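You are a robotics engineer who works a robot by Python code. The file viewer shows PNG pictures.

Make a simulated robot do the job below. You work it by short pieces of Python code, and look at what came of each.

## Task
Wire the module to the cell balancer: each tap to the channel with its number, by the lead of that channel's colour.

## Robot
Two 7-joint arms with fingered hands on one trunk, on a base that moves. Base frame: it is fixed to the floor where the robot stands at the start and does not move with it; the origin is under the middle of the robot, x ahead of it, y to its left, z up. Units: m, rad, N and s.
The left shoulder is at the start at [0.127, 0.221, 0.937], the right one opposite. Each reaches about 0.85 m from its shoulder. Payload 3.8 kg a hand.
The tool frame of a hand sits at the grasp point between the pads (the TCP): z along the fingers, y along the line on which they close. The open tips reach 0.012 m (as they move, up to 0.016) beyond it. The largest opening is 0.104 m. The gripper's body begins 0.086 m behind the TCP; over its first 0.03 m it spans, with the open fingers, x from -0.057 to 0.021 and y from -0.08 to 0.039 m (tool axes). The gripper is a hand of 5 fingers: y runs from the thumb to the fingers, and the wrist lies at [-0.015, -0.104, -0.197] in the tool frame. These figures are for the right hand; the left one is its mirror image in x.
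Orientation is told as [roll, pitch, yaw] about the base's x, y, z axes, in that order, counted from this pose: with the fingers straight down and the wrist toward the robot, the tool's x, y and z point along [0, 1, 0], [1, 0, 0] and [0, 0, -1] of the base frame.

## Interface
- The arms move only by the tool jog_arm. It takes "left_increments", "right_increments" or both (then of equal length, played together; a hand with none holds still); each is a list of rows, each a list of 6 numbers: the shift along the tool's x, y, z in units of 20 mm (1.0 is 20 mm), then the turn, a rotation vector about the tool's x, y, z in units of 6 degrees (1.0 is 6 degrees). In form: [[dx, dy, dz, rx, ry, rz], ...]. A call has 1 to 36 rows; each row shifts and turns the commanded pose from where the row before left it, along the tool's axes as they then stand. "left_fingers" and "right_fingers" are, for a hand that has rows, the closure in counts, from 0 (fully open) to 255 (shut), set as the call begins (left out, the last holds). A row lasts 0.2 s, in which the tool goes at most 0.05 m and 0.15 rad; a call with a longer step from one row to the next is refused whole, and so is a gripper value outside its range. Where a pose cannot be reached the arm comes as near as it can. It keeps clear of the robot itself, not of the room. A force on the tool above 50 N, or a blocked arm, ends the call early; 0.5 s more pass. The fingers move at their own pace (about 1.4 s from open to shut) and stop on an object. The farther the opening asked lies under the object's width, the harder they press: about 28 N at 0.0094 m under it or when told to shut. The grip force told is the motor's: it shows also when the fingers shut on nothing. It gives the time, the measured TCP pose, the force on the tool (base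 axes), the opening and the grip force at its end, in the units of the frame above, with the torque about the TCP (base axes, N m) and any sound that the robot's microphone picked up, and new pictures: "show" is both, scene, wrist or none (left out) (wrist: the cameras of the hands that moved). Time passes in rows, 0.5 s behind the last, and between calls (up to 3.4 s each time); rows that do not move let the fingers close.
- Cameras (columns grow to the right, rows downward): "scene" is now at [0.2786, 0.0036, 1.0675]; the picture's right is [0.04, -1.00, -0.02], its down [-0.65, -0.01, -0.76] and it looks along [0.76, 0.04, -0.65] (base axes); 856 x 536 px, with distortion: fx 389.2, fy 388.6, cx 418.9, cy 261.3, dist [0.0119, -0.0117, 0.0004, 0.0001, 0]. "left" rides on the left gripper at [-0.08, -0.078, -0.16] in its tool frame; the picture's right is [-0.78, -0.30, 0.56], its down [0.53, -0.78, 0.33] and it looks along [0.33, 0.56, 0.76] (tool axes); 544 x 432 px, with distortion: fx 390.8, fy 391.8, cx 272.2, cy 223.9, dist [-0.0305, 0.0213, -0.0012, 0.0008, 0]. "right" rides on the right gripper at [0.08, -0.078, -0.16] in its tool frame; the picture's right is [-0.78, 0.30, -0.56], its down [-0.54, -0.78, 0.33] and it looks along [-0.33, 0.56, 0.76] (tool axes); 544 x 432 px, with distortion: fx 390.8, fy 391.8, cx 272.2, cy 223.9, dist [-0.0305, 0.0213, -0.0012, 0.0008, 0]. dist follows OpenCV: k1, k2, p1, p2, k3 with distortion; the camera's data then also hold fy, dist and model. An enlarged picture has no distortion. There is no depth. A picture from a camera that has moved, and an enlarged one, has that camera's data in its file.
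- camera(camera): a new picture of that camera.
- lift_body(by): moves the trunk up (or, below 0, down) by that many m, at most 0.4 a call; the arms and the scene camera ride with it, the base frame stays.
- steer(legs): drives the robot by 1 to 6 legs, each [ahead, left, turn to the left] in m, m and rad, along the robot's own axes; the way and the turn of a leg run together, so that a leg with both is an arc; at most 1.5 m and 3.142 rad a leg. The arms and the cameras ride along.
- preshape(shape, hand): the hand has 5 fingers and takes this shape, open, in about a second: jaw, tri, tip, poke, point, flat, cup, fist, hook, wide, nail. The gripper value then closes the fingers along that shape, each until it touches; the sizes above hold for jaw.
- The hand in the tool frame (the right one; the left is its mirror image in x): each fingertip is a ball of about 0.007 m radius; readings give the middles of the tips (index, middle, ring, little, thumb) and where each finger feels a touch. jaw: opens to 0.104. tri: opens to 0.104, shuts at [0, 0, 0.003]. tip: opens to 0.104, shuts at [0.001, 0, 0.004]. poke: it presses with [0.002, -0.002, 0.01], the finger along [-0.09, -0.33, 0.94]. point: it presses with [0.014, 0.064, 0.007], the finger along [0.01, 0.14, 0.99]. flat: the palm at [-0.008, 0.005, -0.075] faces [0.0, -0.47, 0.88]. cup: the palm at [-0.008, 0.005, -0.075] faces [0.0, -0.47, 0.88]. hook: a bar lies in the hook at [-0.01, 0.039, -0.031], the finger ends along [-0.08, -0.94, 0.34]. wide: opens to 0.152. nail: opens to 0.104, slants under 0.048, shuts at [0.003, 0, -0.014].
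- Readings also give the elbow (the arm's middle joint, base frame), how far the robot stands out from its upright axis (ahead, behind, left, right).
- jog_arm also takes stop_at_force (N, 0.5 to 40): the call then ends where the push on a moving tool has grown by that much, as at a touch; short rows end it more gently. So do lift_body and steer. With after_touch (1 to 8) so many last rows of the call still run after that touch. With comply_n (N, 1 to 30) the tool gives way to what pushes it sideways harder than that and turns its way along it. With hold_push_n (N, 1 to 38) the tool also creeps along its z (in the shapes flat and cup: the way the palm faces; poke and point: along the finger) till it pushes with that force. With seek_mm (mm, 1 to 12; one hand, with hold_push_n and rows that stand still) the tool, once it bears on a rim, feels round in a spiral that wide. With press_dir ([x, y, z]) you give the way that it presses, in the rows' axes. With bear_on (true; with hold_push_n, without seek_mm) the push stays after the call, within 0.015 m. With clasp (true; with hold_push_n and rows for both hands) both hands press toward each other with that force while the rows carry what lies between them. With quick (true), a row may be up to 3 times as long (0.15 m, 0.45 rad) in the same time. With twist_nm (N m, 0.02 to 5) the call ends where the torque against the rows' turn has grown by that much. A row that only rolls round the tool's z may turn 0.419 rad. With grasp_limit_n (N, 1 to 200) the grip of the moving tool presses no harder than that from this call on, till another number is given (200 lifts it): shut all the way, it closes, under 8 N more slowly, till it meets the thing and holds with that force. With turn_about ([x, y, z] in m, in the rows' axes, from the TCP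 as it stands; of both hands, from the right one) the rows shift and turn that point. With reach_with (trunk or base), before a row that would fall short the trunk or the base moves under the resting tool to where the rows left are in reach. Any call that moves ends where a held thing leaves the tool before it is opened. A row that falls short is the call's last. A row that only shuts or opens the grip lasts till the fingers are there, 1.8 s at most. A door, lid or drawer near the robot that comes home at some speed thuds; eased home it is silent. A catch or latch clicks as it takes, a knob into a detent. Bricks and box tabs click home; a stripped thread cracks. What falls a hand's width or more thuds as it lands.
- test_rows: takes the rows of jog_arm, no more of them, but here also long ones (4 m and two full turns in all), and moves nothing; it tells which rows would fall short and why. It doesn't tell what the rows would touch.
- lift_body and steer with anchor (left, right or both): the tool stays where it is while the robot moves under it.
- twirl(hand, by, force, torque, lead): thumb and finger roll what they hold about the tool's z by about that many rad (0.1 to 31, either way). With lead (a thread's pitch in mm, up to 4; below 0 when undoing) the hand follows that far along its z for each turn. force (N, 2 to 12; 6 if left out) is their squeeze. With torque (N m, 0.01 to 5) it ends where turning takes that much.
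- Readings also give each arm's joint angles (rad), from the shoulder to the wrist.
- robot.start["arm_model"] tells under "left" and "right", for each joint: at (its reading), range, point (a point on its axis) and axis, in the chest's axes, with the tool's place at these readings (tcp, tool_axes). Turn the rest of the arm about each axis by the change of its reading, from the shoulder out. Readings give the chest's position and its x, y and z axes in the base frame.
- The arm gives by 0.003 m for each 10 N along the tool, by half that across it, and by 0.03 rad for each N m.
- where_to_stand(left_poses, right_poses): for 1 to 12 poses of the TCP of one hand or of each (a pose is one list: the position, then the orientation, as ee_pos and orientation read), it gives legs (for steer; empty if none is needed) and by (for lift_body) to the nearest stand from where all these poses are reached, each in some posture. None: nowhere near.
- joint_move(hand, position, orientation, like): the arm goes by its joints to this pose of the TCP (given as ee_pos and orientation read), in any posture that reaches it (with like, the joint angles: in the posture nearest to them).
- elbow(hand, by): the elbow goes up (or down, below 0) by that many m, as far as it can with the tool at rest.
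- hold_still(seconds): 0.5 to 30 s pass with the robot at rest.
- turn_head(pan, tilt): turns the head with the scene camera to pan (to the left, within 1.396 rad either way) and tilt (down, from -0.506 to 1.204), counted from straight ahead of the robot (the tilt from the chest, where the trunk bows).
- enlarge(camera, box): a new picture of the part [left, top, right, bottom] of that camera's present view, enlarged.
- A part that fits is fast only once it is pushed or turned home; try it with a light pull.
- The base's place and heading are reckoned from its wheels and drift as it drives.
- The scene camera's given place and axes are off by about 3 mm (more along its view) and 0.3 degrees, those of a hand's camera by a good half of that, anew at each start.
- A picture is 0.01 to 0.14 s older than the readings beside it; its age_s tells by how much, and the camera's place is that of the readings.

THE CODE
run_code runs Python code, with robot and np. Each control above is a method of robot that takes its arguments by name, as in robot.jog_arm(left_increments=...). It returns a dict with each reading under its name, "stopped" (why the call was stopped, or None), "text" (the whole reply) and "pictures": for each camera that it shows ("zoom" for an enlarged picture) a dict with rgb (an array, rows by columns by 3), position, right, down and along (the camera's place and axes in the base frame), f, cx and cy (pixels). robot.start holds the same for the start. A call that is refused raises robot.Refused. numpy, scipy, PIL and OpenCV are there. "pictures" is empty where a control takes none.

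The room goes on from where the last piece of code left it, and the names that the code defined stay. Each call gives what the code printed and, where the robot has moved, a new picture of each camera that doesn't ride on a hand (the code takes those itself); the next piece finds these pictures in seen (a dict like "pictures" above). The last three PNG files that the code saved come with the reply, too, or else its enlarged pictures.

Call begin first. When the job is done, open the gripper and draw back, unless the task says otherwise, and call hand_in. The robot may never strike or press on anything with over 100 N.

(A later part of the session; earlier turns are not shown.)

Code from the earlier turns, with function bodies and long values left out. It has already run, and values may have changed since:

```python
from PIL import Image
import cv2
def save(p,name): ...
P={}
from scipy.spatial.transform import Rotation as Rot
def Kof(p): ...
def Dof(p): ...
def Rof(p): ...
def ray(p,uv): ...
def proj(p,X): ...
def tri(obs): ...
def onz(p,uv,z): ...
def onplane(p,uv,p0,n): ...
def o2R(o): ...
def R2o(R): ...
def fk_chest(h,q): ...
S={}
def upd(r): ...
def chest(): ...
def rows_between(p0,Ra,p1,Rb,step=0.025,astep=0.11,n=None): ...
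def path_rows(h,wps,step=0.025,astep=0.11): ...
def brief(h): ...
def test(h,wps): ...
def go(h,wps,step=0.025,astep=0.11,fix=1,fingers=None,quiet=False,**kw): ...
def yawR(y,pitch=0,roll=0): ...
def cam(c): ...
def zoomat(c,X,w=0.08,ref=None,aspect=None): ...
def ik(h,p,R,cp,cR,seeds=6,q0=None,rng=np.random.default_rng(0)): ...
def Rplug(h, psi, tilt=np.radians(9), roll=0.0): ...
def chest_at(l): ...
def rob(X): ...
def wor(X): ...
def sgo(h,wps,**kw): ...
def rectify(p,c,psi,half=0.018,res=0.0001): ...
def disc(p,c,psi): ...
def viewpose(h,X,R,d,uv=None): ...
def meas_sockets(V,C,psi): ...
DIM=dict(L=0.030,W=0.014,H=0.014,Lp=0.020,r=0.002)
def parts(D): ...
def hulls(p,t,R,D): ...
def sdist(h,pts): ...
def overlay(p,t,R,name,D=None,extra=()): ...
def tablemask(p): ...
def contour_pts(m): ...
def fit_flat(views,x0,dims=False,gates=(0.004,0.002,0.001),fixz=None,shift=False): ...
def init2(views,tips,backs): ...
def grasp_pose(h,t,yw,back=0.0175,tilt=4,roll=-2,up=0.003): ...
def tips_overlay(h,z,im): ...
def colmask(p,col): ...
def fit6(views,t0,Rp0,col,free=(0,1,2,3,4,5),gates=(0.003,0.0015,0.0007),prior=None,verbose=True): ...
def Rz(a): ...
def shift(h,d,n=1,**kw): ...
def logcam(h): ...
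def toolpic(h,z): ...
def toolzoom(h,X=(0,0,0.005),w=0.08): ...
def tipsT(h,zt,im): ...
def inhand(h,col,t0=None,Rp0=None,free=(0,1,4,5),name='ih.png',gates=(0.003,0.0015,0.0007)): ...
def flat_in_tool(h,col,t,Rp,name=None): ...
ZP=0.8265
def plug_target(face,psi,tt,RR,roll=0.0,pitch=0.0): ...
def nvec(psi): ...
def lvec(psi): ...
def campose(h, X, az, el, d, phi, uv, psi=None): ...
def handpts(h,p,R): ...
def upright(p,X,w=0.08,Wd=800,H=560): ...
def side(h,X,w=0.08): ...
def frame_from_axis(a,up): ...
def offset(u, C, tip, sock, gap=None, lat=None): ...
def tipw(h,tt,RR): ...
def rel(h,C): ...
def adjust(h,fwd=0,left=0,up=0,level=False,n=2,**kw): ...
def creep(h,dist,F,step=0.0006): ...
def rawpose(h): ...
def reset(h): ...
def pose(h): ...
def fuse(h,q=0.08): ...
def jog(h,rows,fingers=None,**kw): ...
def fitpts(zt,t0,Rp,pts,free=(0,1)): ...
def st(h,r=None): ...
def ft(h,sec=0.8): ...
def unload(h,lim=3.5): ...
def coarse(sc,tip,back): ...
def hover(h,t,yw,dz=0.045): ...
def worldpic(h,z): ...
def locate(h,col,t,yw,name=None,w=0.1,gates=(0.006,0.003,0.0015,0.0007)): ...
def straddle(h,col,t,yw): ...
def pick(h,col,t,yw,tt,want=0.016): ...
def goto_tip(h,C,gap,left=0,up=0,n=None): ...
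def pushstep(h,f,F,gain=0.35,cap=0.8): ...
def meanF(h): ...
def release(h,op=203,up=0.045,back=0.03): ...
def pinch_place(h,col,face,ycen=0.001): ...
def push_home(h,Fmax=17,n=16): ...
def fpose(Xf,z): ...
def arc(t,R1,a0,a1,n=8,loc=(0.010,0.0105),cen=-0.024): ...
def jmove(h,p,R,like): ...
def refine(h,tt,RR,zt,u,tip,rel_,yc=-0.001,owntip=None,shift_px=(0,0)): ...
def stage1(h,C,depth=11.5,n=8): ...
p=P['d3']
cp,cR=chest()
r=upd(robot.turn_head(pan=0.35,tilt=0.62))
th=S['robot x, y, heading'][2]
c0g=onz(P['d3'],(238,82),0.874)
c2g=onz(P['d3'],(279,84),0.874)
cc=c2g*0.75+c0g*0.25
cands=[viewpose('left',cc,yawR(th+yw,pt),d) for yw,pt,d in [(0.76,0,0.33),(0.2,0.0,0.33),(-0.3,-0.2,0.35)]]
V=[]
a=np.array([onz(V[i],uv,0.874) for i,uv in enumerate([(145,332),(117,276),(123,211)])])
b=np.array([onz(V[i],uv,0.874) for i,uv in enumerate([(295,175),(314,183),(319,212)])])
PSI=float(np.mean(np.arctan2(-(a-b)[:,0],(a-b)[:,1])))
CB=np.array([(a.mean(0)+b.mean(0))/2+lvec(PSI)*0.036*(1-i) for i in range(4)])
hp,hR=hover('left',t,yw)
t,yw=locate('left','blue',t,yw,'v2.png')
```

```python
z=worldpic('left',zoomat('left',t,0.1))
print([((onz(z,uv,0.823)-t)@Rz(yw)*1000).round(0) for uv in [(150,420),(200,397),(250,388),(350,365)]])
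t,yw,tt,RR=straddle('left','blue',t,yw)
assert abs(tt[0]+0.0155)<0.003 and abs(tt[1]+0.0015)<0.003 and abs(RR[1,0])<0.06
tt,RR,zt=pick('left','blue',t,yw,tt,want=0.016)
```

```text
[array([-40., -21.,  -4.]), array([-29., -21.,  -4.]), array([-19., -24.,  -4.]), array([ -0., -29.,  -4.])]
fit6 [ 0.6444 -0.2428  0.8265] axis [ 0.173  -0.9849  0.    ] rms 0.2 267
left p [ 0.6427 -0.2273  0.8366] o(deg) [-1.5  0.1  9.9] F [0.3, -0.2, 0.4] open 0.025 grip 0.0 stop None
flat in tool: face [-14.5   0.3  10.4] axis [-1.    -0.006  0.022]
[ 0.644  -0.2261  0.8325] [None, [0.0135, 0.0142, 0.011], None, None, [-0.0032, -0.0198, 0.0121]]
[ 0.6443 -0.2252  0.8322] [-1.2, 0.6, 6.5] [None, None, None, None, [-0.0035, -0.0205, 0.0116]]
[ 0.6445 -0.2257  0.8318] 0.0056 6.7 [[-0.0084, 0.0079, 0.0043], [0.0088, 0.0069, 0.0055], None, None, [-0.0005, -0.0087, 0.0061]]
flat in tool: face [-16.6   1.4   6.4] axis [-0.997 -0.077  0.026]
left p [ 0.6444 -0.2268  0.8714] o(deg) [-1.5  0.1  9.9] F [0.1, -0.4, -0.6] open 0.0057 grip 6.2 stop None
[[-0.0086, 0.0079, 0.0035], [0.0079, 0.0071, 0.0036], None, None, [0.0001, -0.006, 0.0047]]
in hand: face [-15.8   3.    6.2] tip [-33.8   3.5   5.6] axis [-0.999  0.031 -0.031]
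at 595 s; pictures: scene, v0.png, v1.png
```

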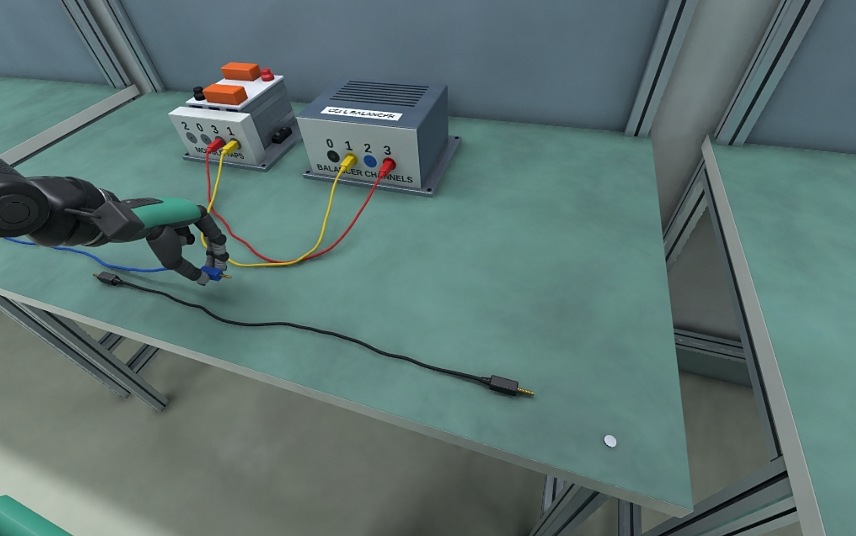

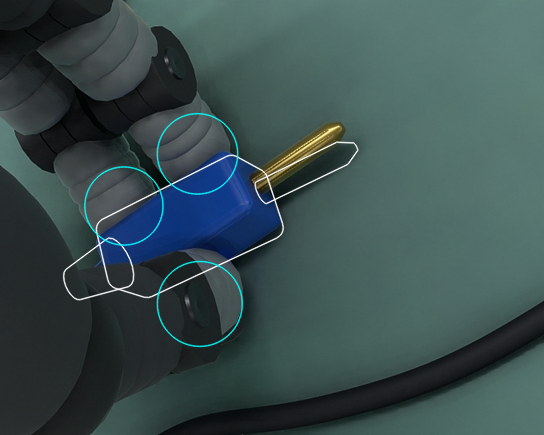

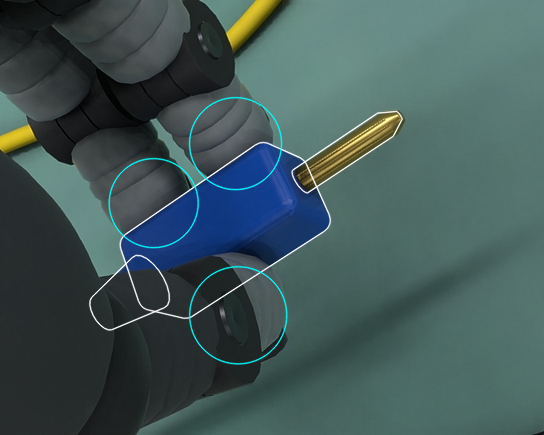

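```python
C=CB[2]
tp,tR=plug_target(C-nvec(PSI)*(0.018+0.035),PSI,tt,RR,roll=np.radians(7)); print(tp,np.degrees(R2o(tR)))
wps=[(np.array([0.68,-0.28,0.905]),yawR(0.45)),(np.array([0.76,-0.31,0.915]),yawR(1.1))]
r=sgo('left',wps,step=0.01,astep=0.05,fix=0)
tt,RR,zt=inhand('left','blue',tt,RR,name='v0.png')
if not r['stopped']:
    r=sgo('left',[(tp-nvec(PSI)*0.03+[0,0,0.03],tR),(tp+[0,0,0.015],tR)],step=0.008,astep=0.05,fix=0)
    print(S['left_joint angles'],S['left_elbow'])
    tt,RR,zt=inhand('left','blue',tt,RR,name='v1.png')
r=upd(robot.turn_head(pan=0.6,tilt=0.62))
```

```text
[ 0.8855 -0.2965  0.8803] [ 2.0127 -7.1308 98.0661]
left p [ 0.7602 -0.31    0.9141] o(deg) [ 0.2 -0.5 63.4] F [-0.6, 0.0, -0.9] open 0.0062 grip 5.9 stop None
in hand: face [-15.1   2.1   6.2] tip [-33.1   2.2   5.7] axis [-1.     0.004 -0.028]
left p [ 0.8855 -0.296   0.8961] o(deg) [ 1.8 -7.  98.1] F [-0.4, 0.0, -0.5] open 0.0063 grip 6.4 stop None
[1.868, 0.602, -1.792, 1.222, 1.065, -1.887, 2.082] [0.5884, -0.3099, 1.1189]
in hand: face [-15.4   2.4   6.2] tip [-33.4   2.7   5.7] axis [-0.999  0.022 -0.029]
at 605 s; pictures: scene, v0.png, v1.png
```

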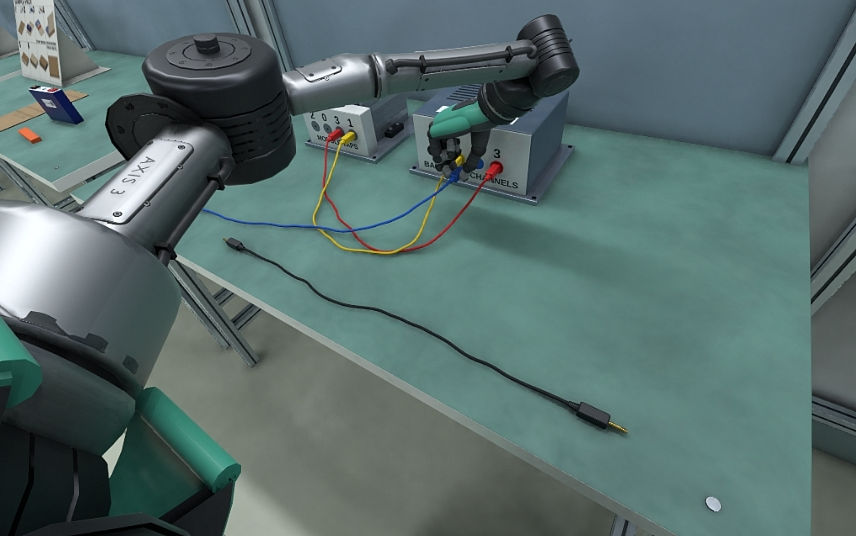

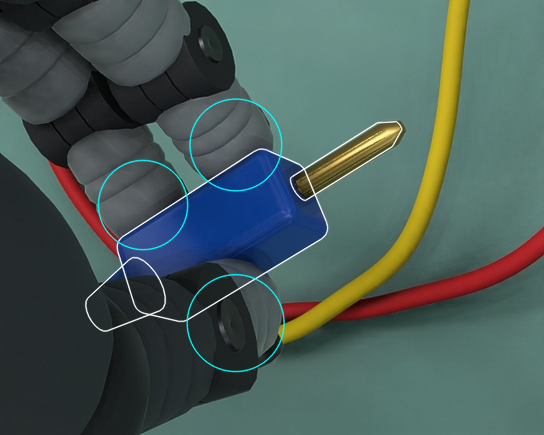

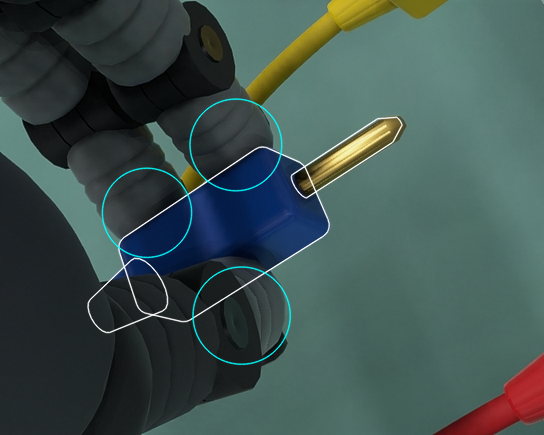

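```python
r=upd(robot.turn_head(pan=0.35,tilt=0.62))
go('left',[(tp,tR)],step=0.005,fix=0,stop_at_force=3)
upd(robot.preshape(shape='fist',hand='right'))
vp,vR=campose('right',C,np.radians(-60),np.radians(22),0.44,np.radians(-100),(200,150)); print(vp)
sgo('right',[(vp+[-0.03,-0.14,0.12],vR),(vp,vR)],fix=0); print(S['right_joint angles'],S['right_elbow'])
jog('left',[[0]*6]*2)
tt,RR,zt=inhand('left','blue',tt,RR,name='v1.png')
u1=side('right',C-nvec(PSI)*0.045,0.12); 
p,R=pose('left'); overlay(u1,p+R@tt,R@RR,'v2.png',extra=CB); save(u1,'v0.png'); print(proj(u1,C))
```

```text
left p [ 0.8861 -0.2962  0.8804] o(deg) [ 1.8 -7.2 98. ] F [-0.3, 0.3, 0.8] open 0.0062 grip 5.9 stop None
[ 0.9322 -0.5424  0.9451]
right p [ 0.9333 -0.5421  0.9441] o(deg) [ -8.1 -27.8  82. ] F [-0.4, 0.5, -1.3] open 0.0 grip 0.1 stop None
[1.669, 0.499, -1.504, 1.414, 1.944, -0.492, -0.656] [0.7139, -0.9939, 1.071]
in hand: face [-15.6   2.4   6.2] tip [-33.6   2.9   5.6] axis [-0.999  0.022 -0.034]
[663.2513 233.8935]
at 615 s; pictures: scene, v1.png, v2.png, v0.png
```

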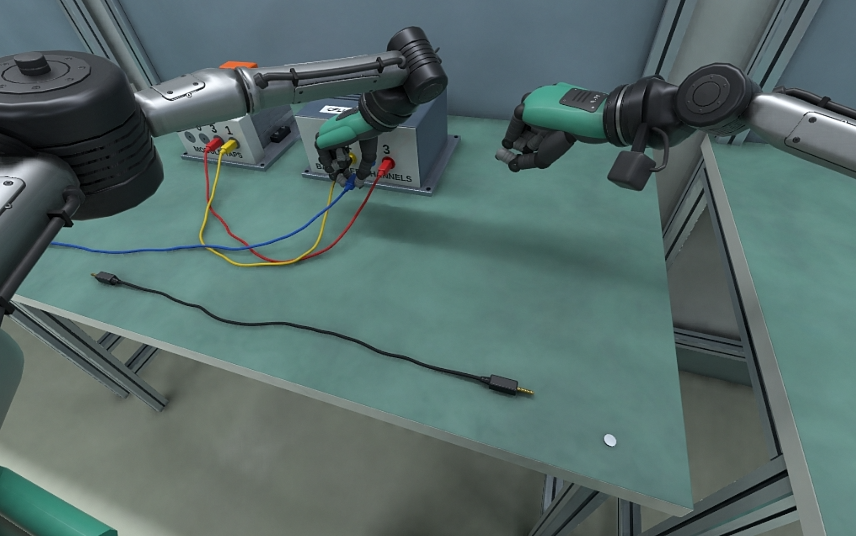

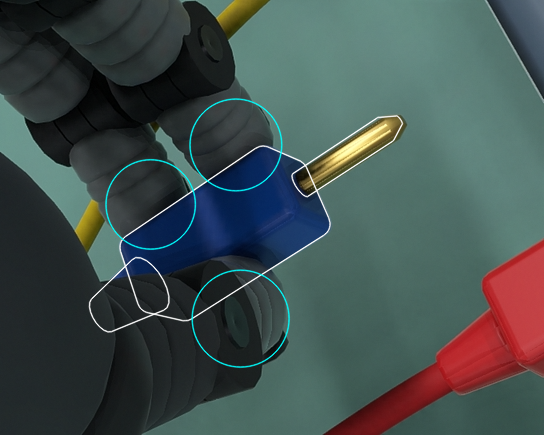

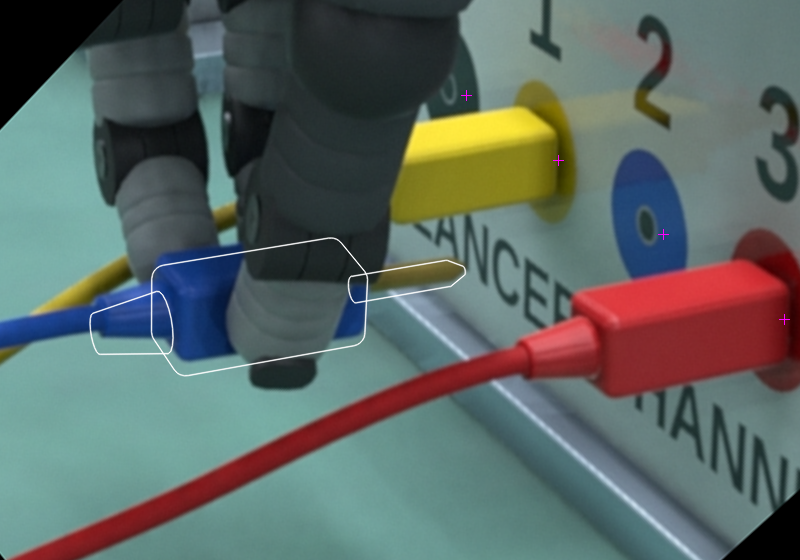

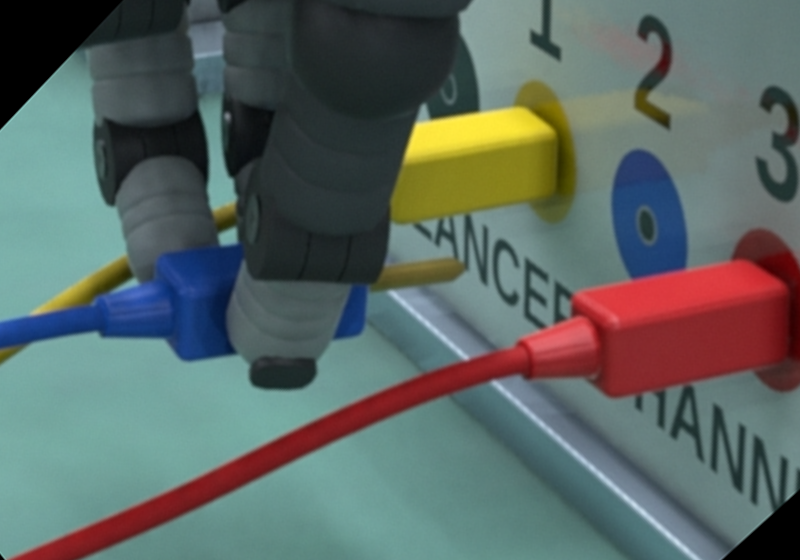

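```python
tt,RR=refine('left',tt,RR,zt,u1,(467,268),(98,317),yc=0.0015,owntip=(407,120),shift_px=(0,0))
print(offset(u1,C,(467,268),(646,226),lat=0)); rel('left',C)
goto_tip('left',C,18,left=1); rel('left',C)
goto_tip('left',C,8.5,left=1); rel('left',C)
u2=side('right',C-nvec(PSI)*0.008,0.06); save(u2,'v0.png')
```

```text
refined face [-16.6   1.6   5.5] axis [-1.     0.015  0.001] res [ 0.1  0.7 -0.2 -0.6 -0.8 -0.2  0.3  0.2 -0.1 -0.3] | world yaw -0.8 pitch -2.0
[31.2325  0.     -1.8275]
model: gap 33.8 left -1.4 up -0.1  yaw -0.8 pitch -2.0 F(fwd,left,up) [-0.7 -0.9 -0.1] open 0.0062 | 
model: gap 18.0 left 1.1 up -0.1  yaw -0.0 pitch 0.1 F(fwd,left,up) [-0.2  1.7  0.6] open 0.0038 | 
model: gap 8.8 left 0.8 up -0.1  yaw -0.0 pitch 0.1 F(fwd,left,up) [ 0.4 -0.2 -0.5] open 0.0038 |
at 617 s; pictures: scene, v0.png
```

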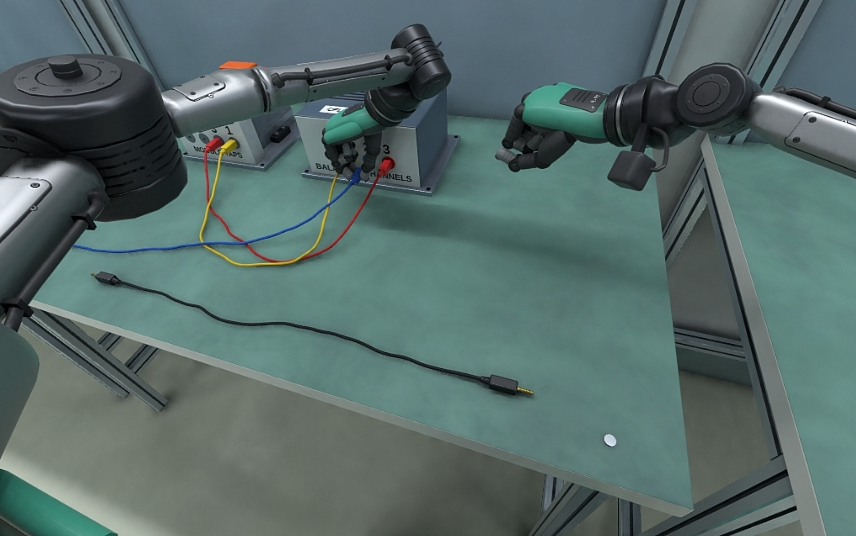

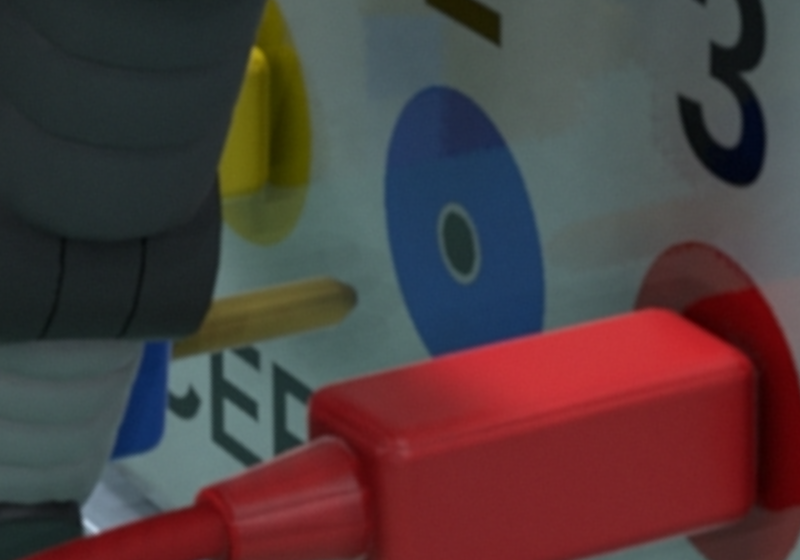

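```python
r=upd(robot.hold_still(seconds=0.5)); print(S['left_opening'],S['left_fingertips'],r.get('left_touch'))
u2=side('right',C-nvec(PSI)*0.03,0.09); p,R=pose('left'); overlay(u2,p+R@tt,R@RR,'v2.png',extra=CB); save(u2,'v0.png')
zt2,z=toolzoom('left',(-0.01,0,0.005)); Image.fromarray(tipsT('left',zt2,overlay(zt2,tt,RR,None))).save('v1.png')
```

```text
0.0038 [[-0.0091, 0.0127, 0.0041], [0.0082, 0.0119, 0.0043], [0.0263, -0.0038, -0.0649], [0.0373, -0.0051, -0.0702], [0.0013, -0.012, 0.0037]] [[-0.0086, 0.0073, 0.0033], [0.0078, 0.007, 0.004], None, None, [0.0008, -0.0064, 0.004]]
at 617 s; pictures: scene, v2.png, v0.png, v1.png
```

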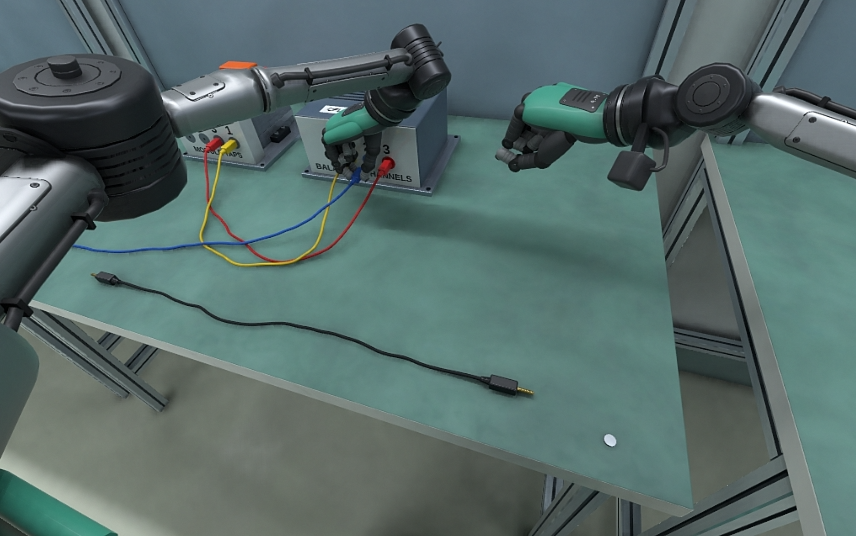

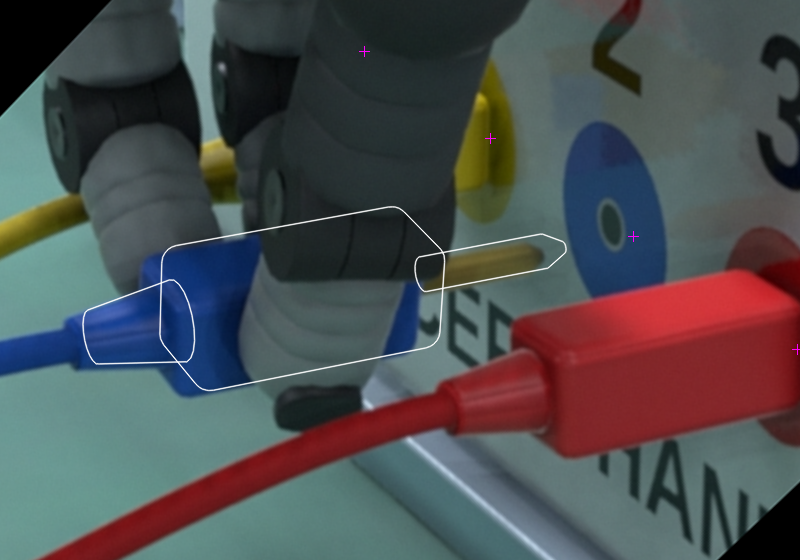

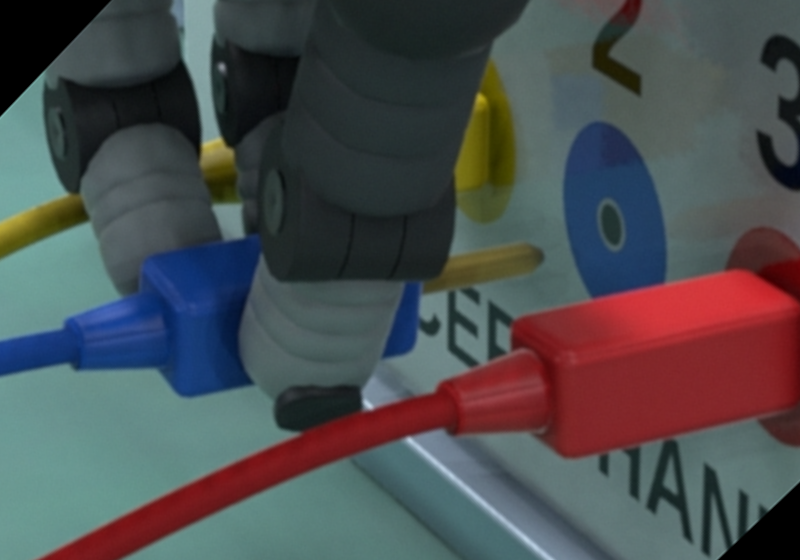

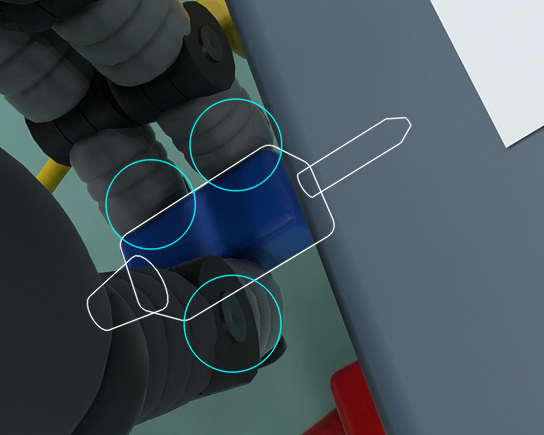

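```python
adjust('left',fwd=4,up=2.4); rel('left',C)
u2=side('right',C-nvec(PSI)*0.005,0.045); 
def boost(u,name,g=1.8):
    Image.fromarray(np.clip(u['rgb'].astype(float)*g,0,255).astype(np.uint8)).save(name)
boost(u2,'v0.png')
```

```text
model: gap 4.5 left 0.9 up 1.9  yaw 0.0 pitch 0.2 F(fwd,left,up) [-0.5 -0.3  0. ] open 0.0038 |
at 618 s; pictures: scene, v0.png
```

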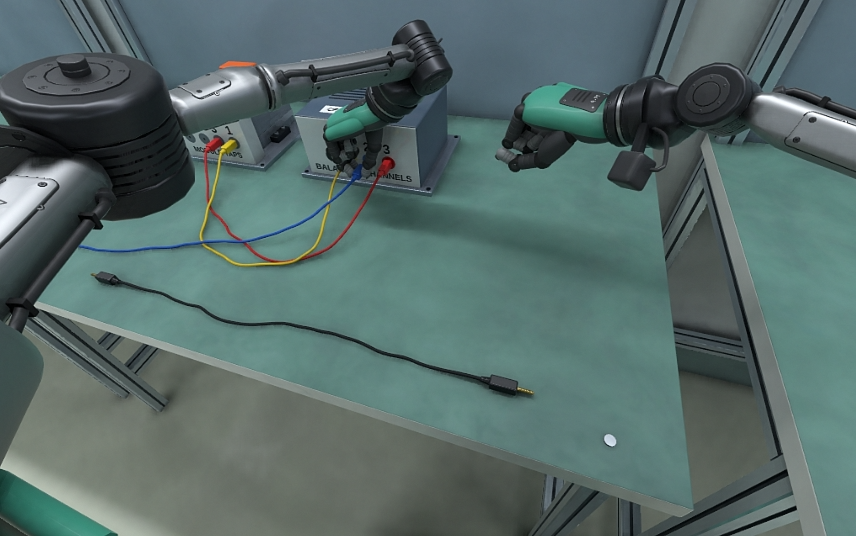

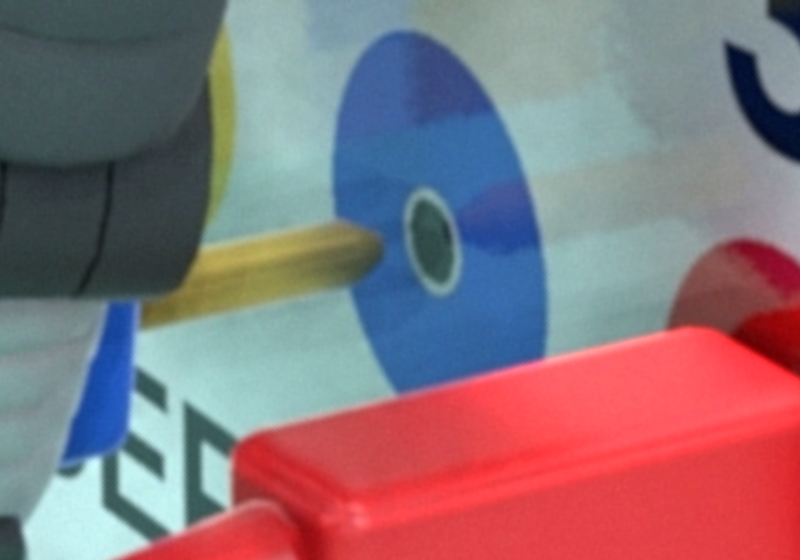

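```python
adjust('left',left=-1.3,up=0.2)
r=creep('left',0.008,2.5); rel('left',C); print(r.get('left_touch'))
u3=side('right',C-nvec(PSI)*0.02,0.08); boost(u3,'v0.png',1.4)
```

```text
model: gap -3.6 left -0.5 up 2.3  yaw 0.0 pitch 0.2 F(fwd,left,up) [-2.  -0.1  0.5] open 0.0053 | 
[[-0.0095, 0.0067, 0.005], [0.0079, 0.0074, 0.0034], None, None, [0.0009, -0.006, 0.0034]]
at 622 s; pictures: scene, v0.png
```

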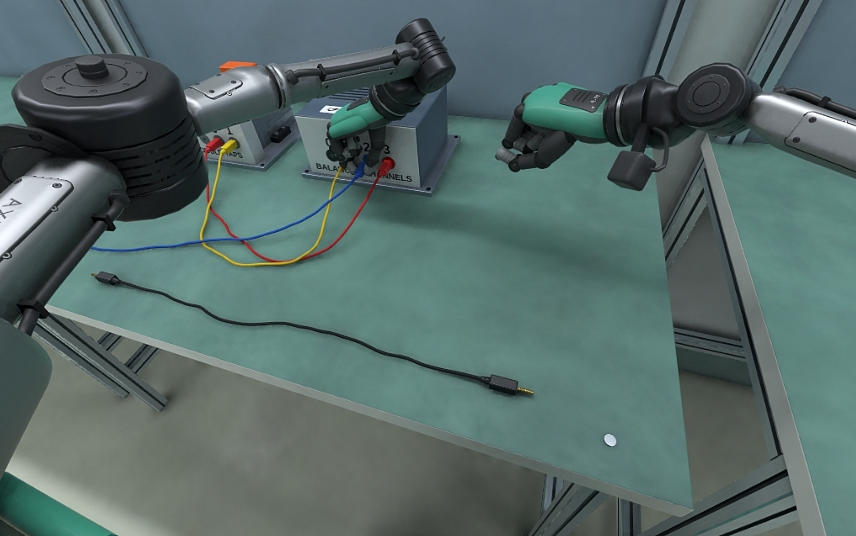

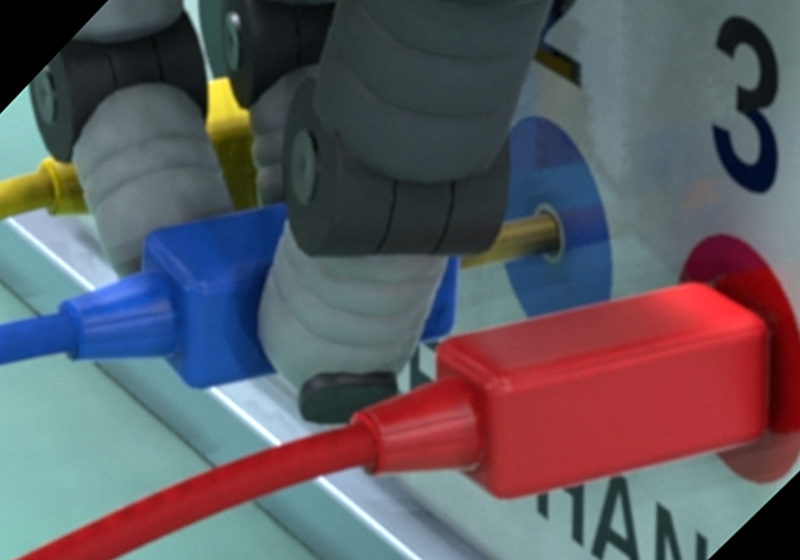

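```python
stage1('left',C,depth=9.5)
u3=side('right',C-nvec(PSI)*0.02,0.08); boost(u3,'v0.png',1.4)
zt2,z=toolzoom('left',(0.0,0,0.005),0.11); save(z,'v1.png')
```

```text
[-2.1 -0.1 -0.1] 4.0 0.0054 
[-3.9 -0.2  0.3] 7.1 0.0055 
[-2.7 -0.2 -0. ] 8.4 0.0055 
[-2.6 -0.2  0.2] 8.4 0.0055 
[-4.  -0.7  0.3] 10.3 0.0055 
[[-0.0089, 0.0065, 0.0032], [0.0092, 0.0074, 0.004], None, None, [0.0011, -0.0069, 0.0042]]
at 631 s; pictures: scene, v0.png, v1.png
```

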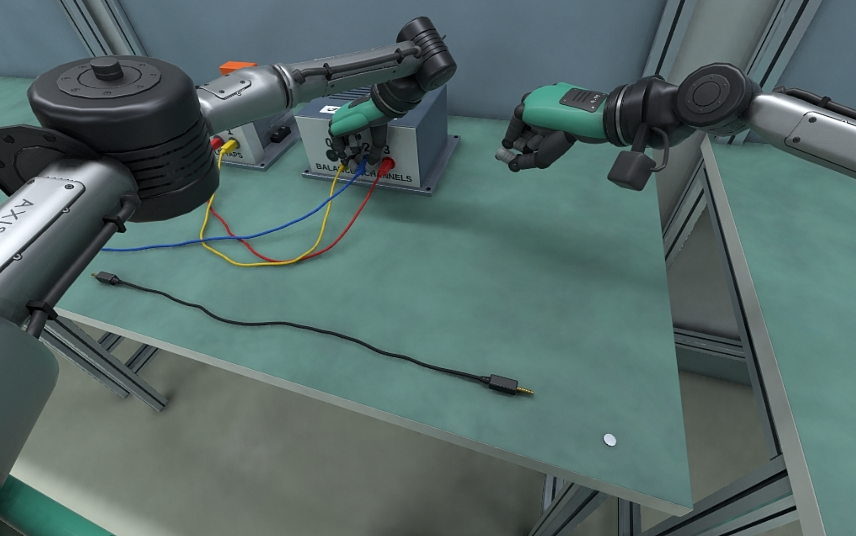

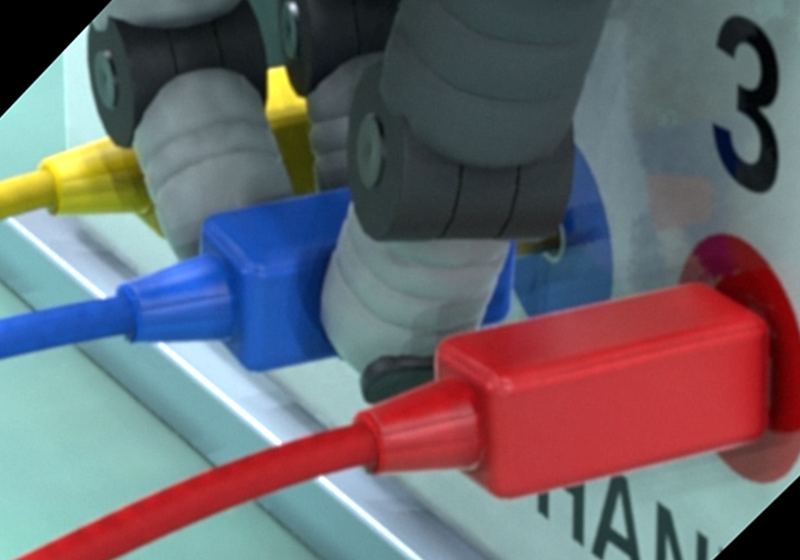

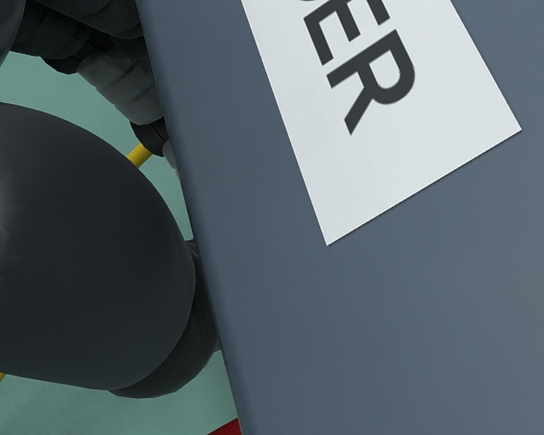

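```python
def release(h,op=210,up=0.045,back=0.03):
    unload(h,2.5)
    r=jog(h,[[0]*6]*4,fingers=op); st(h,r)
    p,R=pose(h); u=-R[:,2]; u=u-nvec(PSI)*(u@nvec(PSI)); u/=np.linalg.norm(u)
    shift(h,-nvec(PSI)*0.002+u*0.002,n=1)
    r=shift(h,-nvec(PSI)*0.003+u*0.02,n=5,stop_at_force=4)
    if r['stopped']: st(h,r); raise RuntimeError('touch on the way up')
    shift(h,-nvec(PSI)*back+[0,0,up-0.022],n=3)
def pinch_place(h,col,face,ycen=0.001,roll=0,op=212):
    upd(robot.preshape(shape='tip',hand=h)); jog(h,[[0]*6]*7,fingers=op)
    s=1 if h=='left' else -1
    gR=Rplug(h,PSI,np.radians(10),np.radians(roll)); gp=face-nvec(PSI)*0.0395-gR@np.array([0,0.0,0.004])
    sgo(h,[(gp+[0,0,0.018],gR)],fix=0,quiet=True)
    for k in range(2):
        z=worldpic(h,zoomat(h,face-nvec(PSI)*0.02,0.08))
        f2,R2=fit6([z],face,Rz(PSI)@Rot.from_euler('x',s*np.radians(roll)).as_matrix(),col,free=(0,1,5),gates=(0.003,0.0015,0.0007)); print('  moved',Rz(PSI).T@(f2-face)*1000,'yaw',np.degrees(np.arctan2(R2[1,0],R2[0,0])-PSI).round(1))
        overlay(z,f2,R2,'v%d.png'%k)
        if np.linalg.norm(f2-face)>0.005: raise RuntimeError('fit looks wrong')
        gp=f2-(R2[:,0]+nvec(PSI))/2*0.039-gR@np.array([0,ycen,0.004])
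        r=go(h,[(gp,gR)],step=0.003,fix=0,stop_at_force=3,quiet=True)
        if r['stopped']: break
    return f2
p,R=pose('left'); face=p+R@tt-nvec(PSI)*0.0007; print(Rz(PSI).T@(face-C)*1000); face[2]=0.875
release('left',op=213)
f2=pinch_place('left','blue',face,ycen=0.001,roll=7,op=216)
u3=side('right',C-nvec(PSI)*0.028,0.08); boost(u3,'v2.png',1.3)
```

```text
[-8.2342 -0.1662  1.8522]
tcp [ 0.9286 -0.288   0.8813] F(fwd,left,up) [-0.3 -0.5  0.8] open 0.0166 grip 0.0 |  
   touch [None, [0.0081, 0.0289, 0.0041], None, None, [0.0003, -0.0305, -0.0042]]
fit6 [ 0.9432 -0.2825  0.8751] axis [0.9841 0.1779 0.0009] rms 0.358 290
  moved [-1.2549  0.8867  0.1089] yaw 0.4
fit6 [ 0.9432 -0.2829  0.8751] axis [ 0.9886  0.1506 -0.0025] rms 0.253 323
  moved [-1.3242  0.4596  0.0564] yaw -1.2
at 645 s; pictures: scene, v0.png, v1.png, v2.png
```

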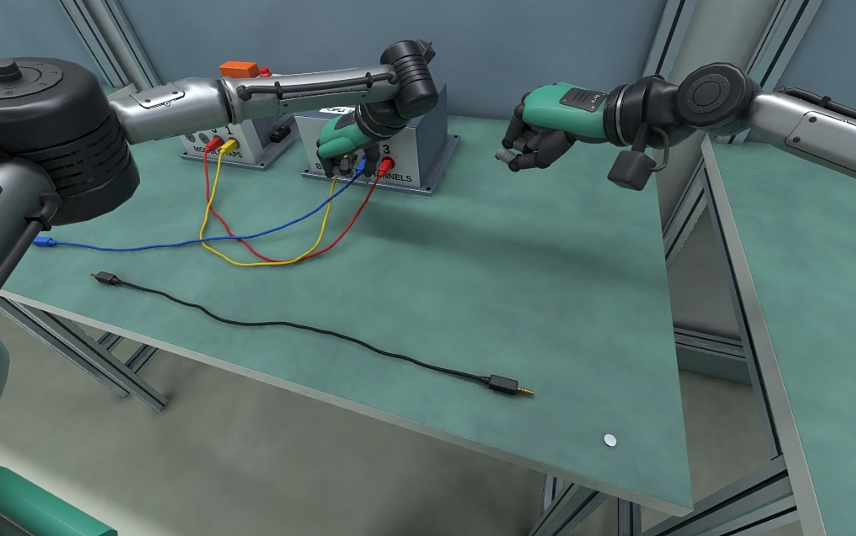

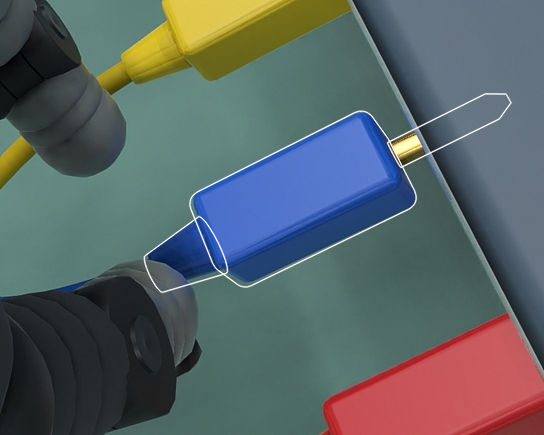

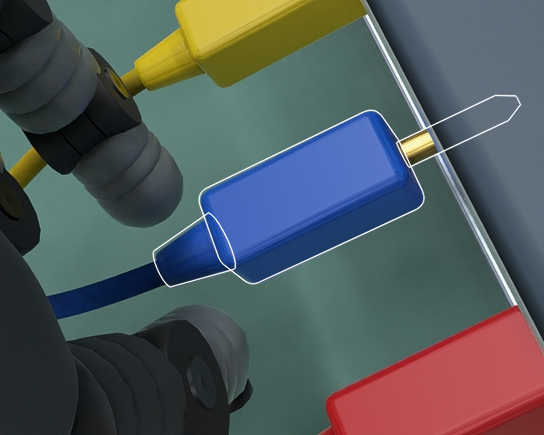

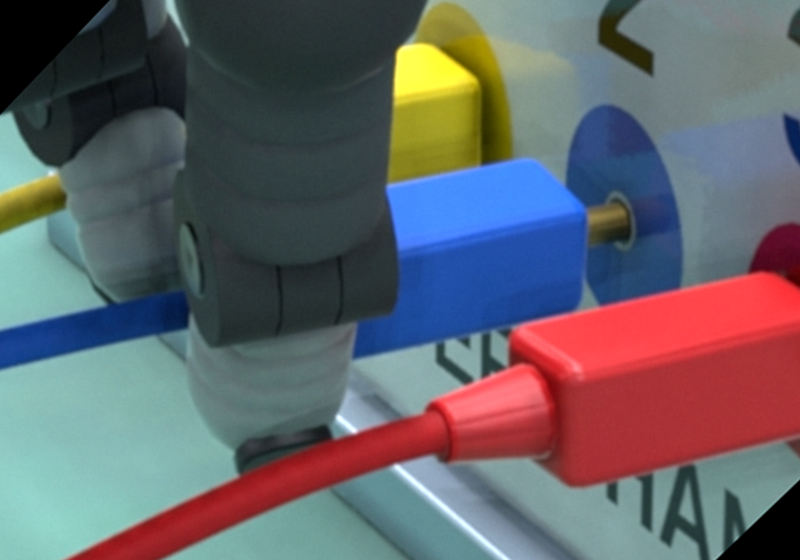

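```python
push_home('left',n=24)
u3=side('right',C-nvec(PSI)*0.015,0.08); boost(u3,'v2.png',1.3)
```

```text
tcp [ 0.9043 -0.2911  0.8788] F(fwd,left,up) [ 0.7 -0.3  0.4] open 0.0 grip 7.6 |  
   touch [[-0.0029, 0.0036, 0.0052], None, None, None, [-0.0013, -0.0025, 0.0044]]
[-3.1 -0.7  0.6] [0.4 0.4 0. ] 
[-5.  -0.2  0.5] [ 0.7  0.8 -1.1] 
[-7.4 -0.3 -0.2] [0.7 1.  0.5] 
[-8.2 -0.   0. ] [3.1 0.1 0.3] 
[-8.9 -0.6  0.3] [3.9 0.7 0.8] 
[-10.2  -1.3   0.2] [4.9 2.7 0.6] 
[-9.6  0.1  0. ] [5.4 1.4 0.9] 
[-11.7  -0.2   0.3] [7.3 0.6 1.3] 
[-13.7  -0.1   0.3] [7.5 0.7 0.7] 
[-12.3   0.    0.3] [7.7 0.4 0.6] 
[-13.9  -0.1   1.4] [8.2 1.  0.2] 
[-10.1   0.3   0.5] [11.6  0.   1. ] 
[-11.5  -0.4   1.5] [12.1  0.1  0.5] 
[-12.2  -0.1   0.9] [12.4  0.7  2.1] 
[-14.9  -0.7  -1.2] [13.   0.5  1.9] 
[-13.9  -0.4   0.2] [12.9  0.6  1.7] 
[-15.1  -1.   -0.2] [13.1  0.6  1.8] 
[-18.2  -0.1   0. ] [13.3  0.4  1.7] 
[-18.3  -0.    0. ] [13.3  0.4  1.7] 
[[-0.0032, 0.0069, 0.005], None, None, None, [0.0045, -0.0019, 0.004]]
at 680 s; pictures: scene, v2.png
```

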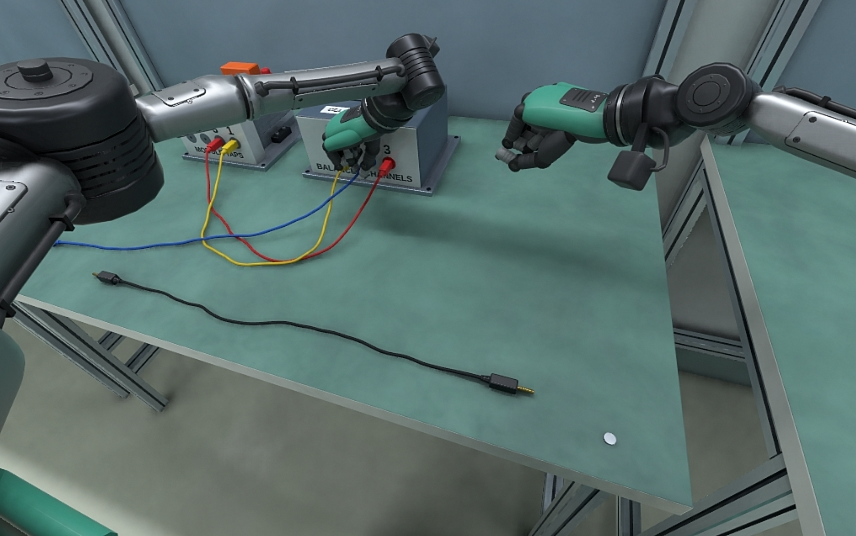

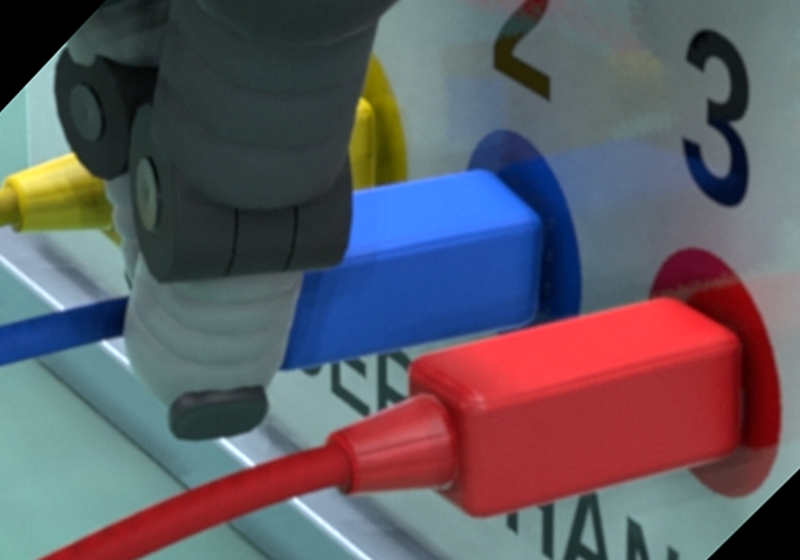

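```python
release('left',op=216,up=0.05,back=0.01)
u3=side('right',C-nvec(PSI)*0.015,0.1); boost(u3,'v0.png',1.3)
PARK_R=(wor([0.55,-0.33,1.1]),vR); sgo('right',[PARK_R],fix=0)
p,R=pose('left')
sgo('left',[(p-nvec(PSI)*0.06+[0,0,0.02],R)],fix=0)
upd(robot.preshape(shape='tri',hand='left'))
t,yw=coarse(seen['scene'],(533,392),(480,377)); print(t,np.degrees(yw)); t=t+[0.004,0.002,0]
hp,hR=hover('left',t,yw)
sgo('left',[(hp+[0.04,0.04,0.06],hR),(hp,hR)],fix=0,fingers=195); print(S['left_joint angles'],S['left_elbow'])
z=worldpic('left',zoomat('left',t,0.1)); save(z,'v1.png')
def colmask0(p,col,_f=colmask): return _f(p,col)
def colmask(p,col):
    if col!='black': return colmask0(p,col)
    im=cv2.GaussianBlur(np.asarray(p['rgb']).astype(np.float32),(0,0),1.0)+3
    r,g,b=im[...,0],im[...,1],im[...,2]
    gold=(r>1.35*b)&(g>1.25*b)&(r>0.95*g)
    m=((g<1.2*r)&(g<BLK)|gold).astype(np.uint8)
    return cv2.morphologyEx(m,cv2.MORPH_CLOSE,np.ones((5,5),np.uint8))
BLK=70
Image.fromarray(colmask(z,'black')*255).save('v2.png')
```

```text
tcp [ 0.9138 -0.2902  0.8795] F(fwd,left,up) [-0.3  0.2  0.1] open 0.0161 grip 0.0 |  
   touch None
right p [ 0.9221 -0.9524  1.0993] o(deg) [ -8.1 -27.9  82. ] F [0.4, 0.0, -0.3] open 0.0 grip 0.0 stop None
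left p [ 0.8422 -0.3052  0.9498] o(deg) [-10.3  -7.1  99.8] F [0.2, -0.4, -0.2] open 0.0161 grip 0.0 stop None
[ 0.6919 -0.6379  0.8265] -80.55253395617478
left p [ 0.6944 -0.6211  0.8782] o(deg) [-0.9 -0.2  9.2] F [-1.0, 0.2, 1.1] open 0.0249 grip 0.1 stop None
[1.967, 0.654, -1.817, 2.456, 0.937, -1.525, 1.869] [0.5754, -0.2967, 1.1406]
at 698 s; pictures: scene, v0.png, v1.png, v2.png
```

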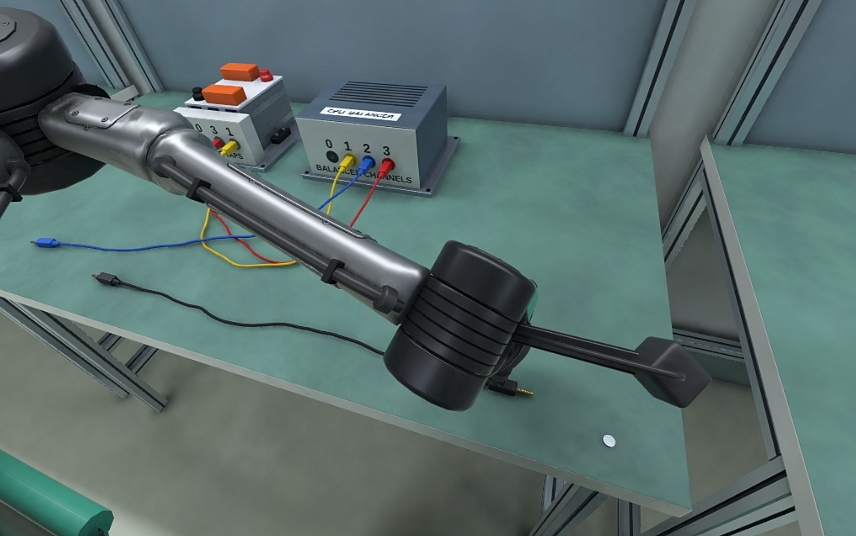

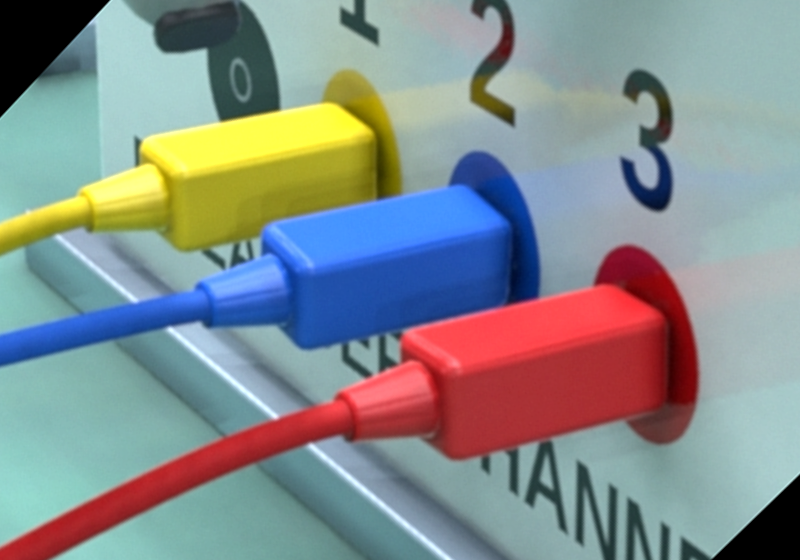

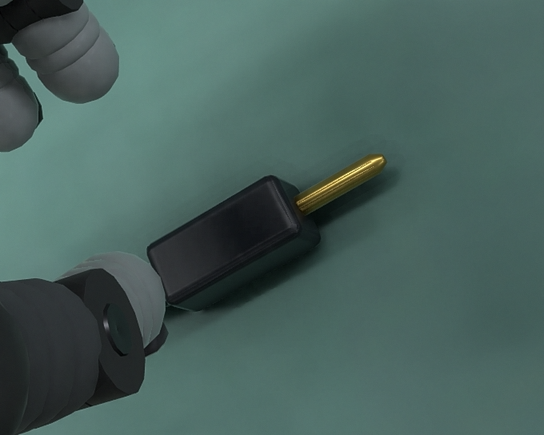

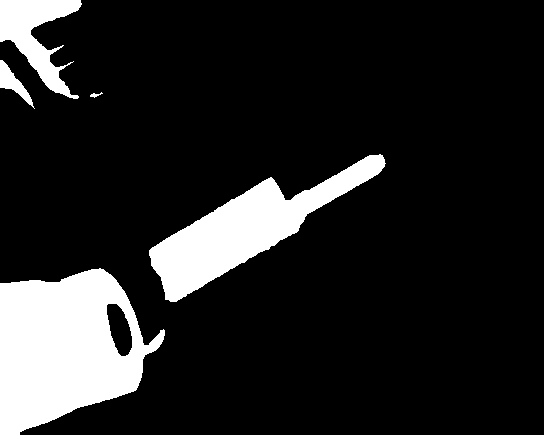

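```python
parts0=parts
def parts(D):
    q=parts0(D)
    if D.get('top'):
        b=q[0]; q=[b[b[:,2]>D['H']/2-0.0015],q[1]]
    return q
DIM['top']=True
t,yw=locate('left','black',t,yw,'v2.png'); print(np.degrees(yw))
t,yw,tt,RR=straddle('left','black',t,yw); print(S['left_joint angles'])
```

```text
fit6 [ 0.6957 -0.6407  0.8265] axis [ 0.1633 -0.9866  0.    ] rms 0.289 192
-80.60078454331487
fit6 [ 0.6958 -0.6402  0.8265] axis [ 0.2088 -0.978   0.    ] rms 0.283 216
left p [ 0.6934 -0.6246  0.836 ] o(deg) [-1.1  0.2 12. ] F [0.4, 0.0, 1.0] open 0.0249 grip 0.1 stop None
flat in tool: face [-15.9  -0.2   9.8] axis [-1.    -0.002  0.019]
[1.892, 0.597, -1.915, 2.419, 0.817, -1.524, 1.976]
at 701 s; pictures: scene, v2.png, v0.png, v1.png
```

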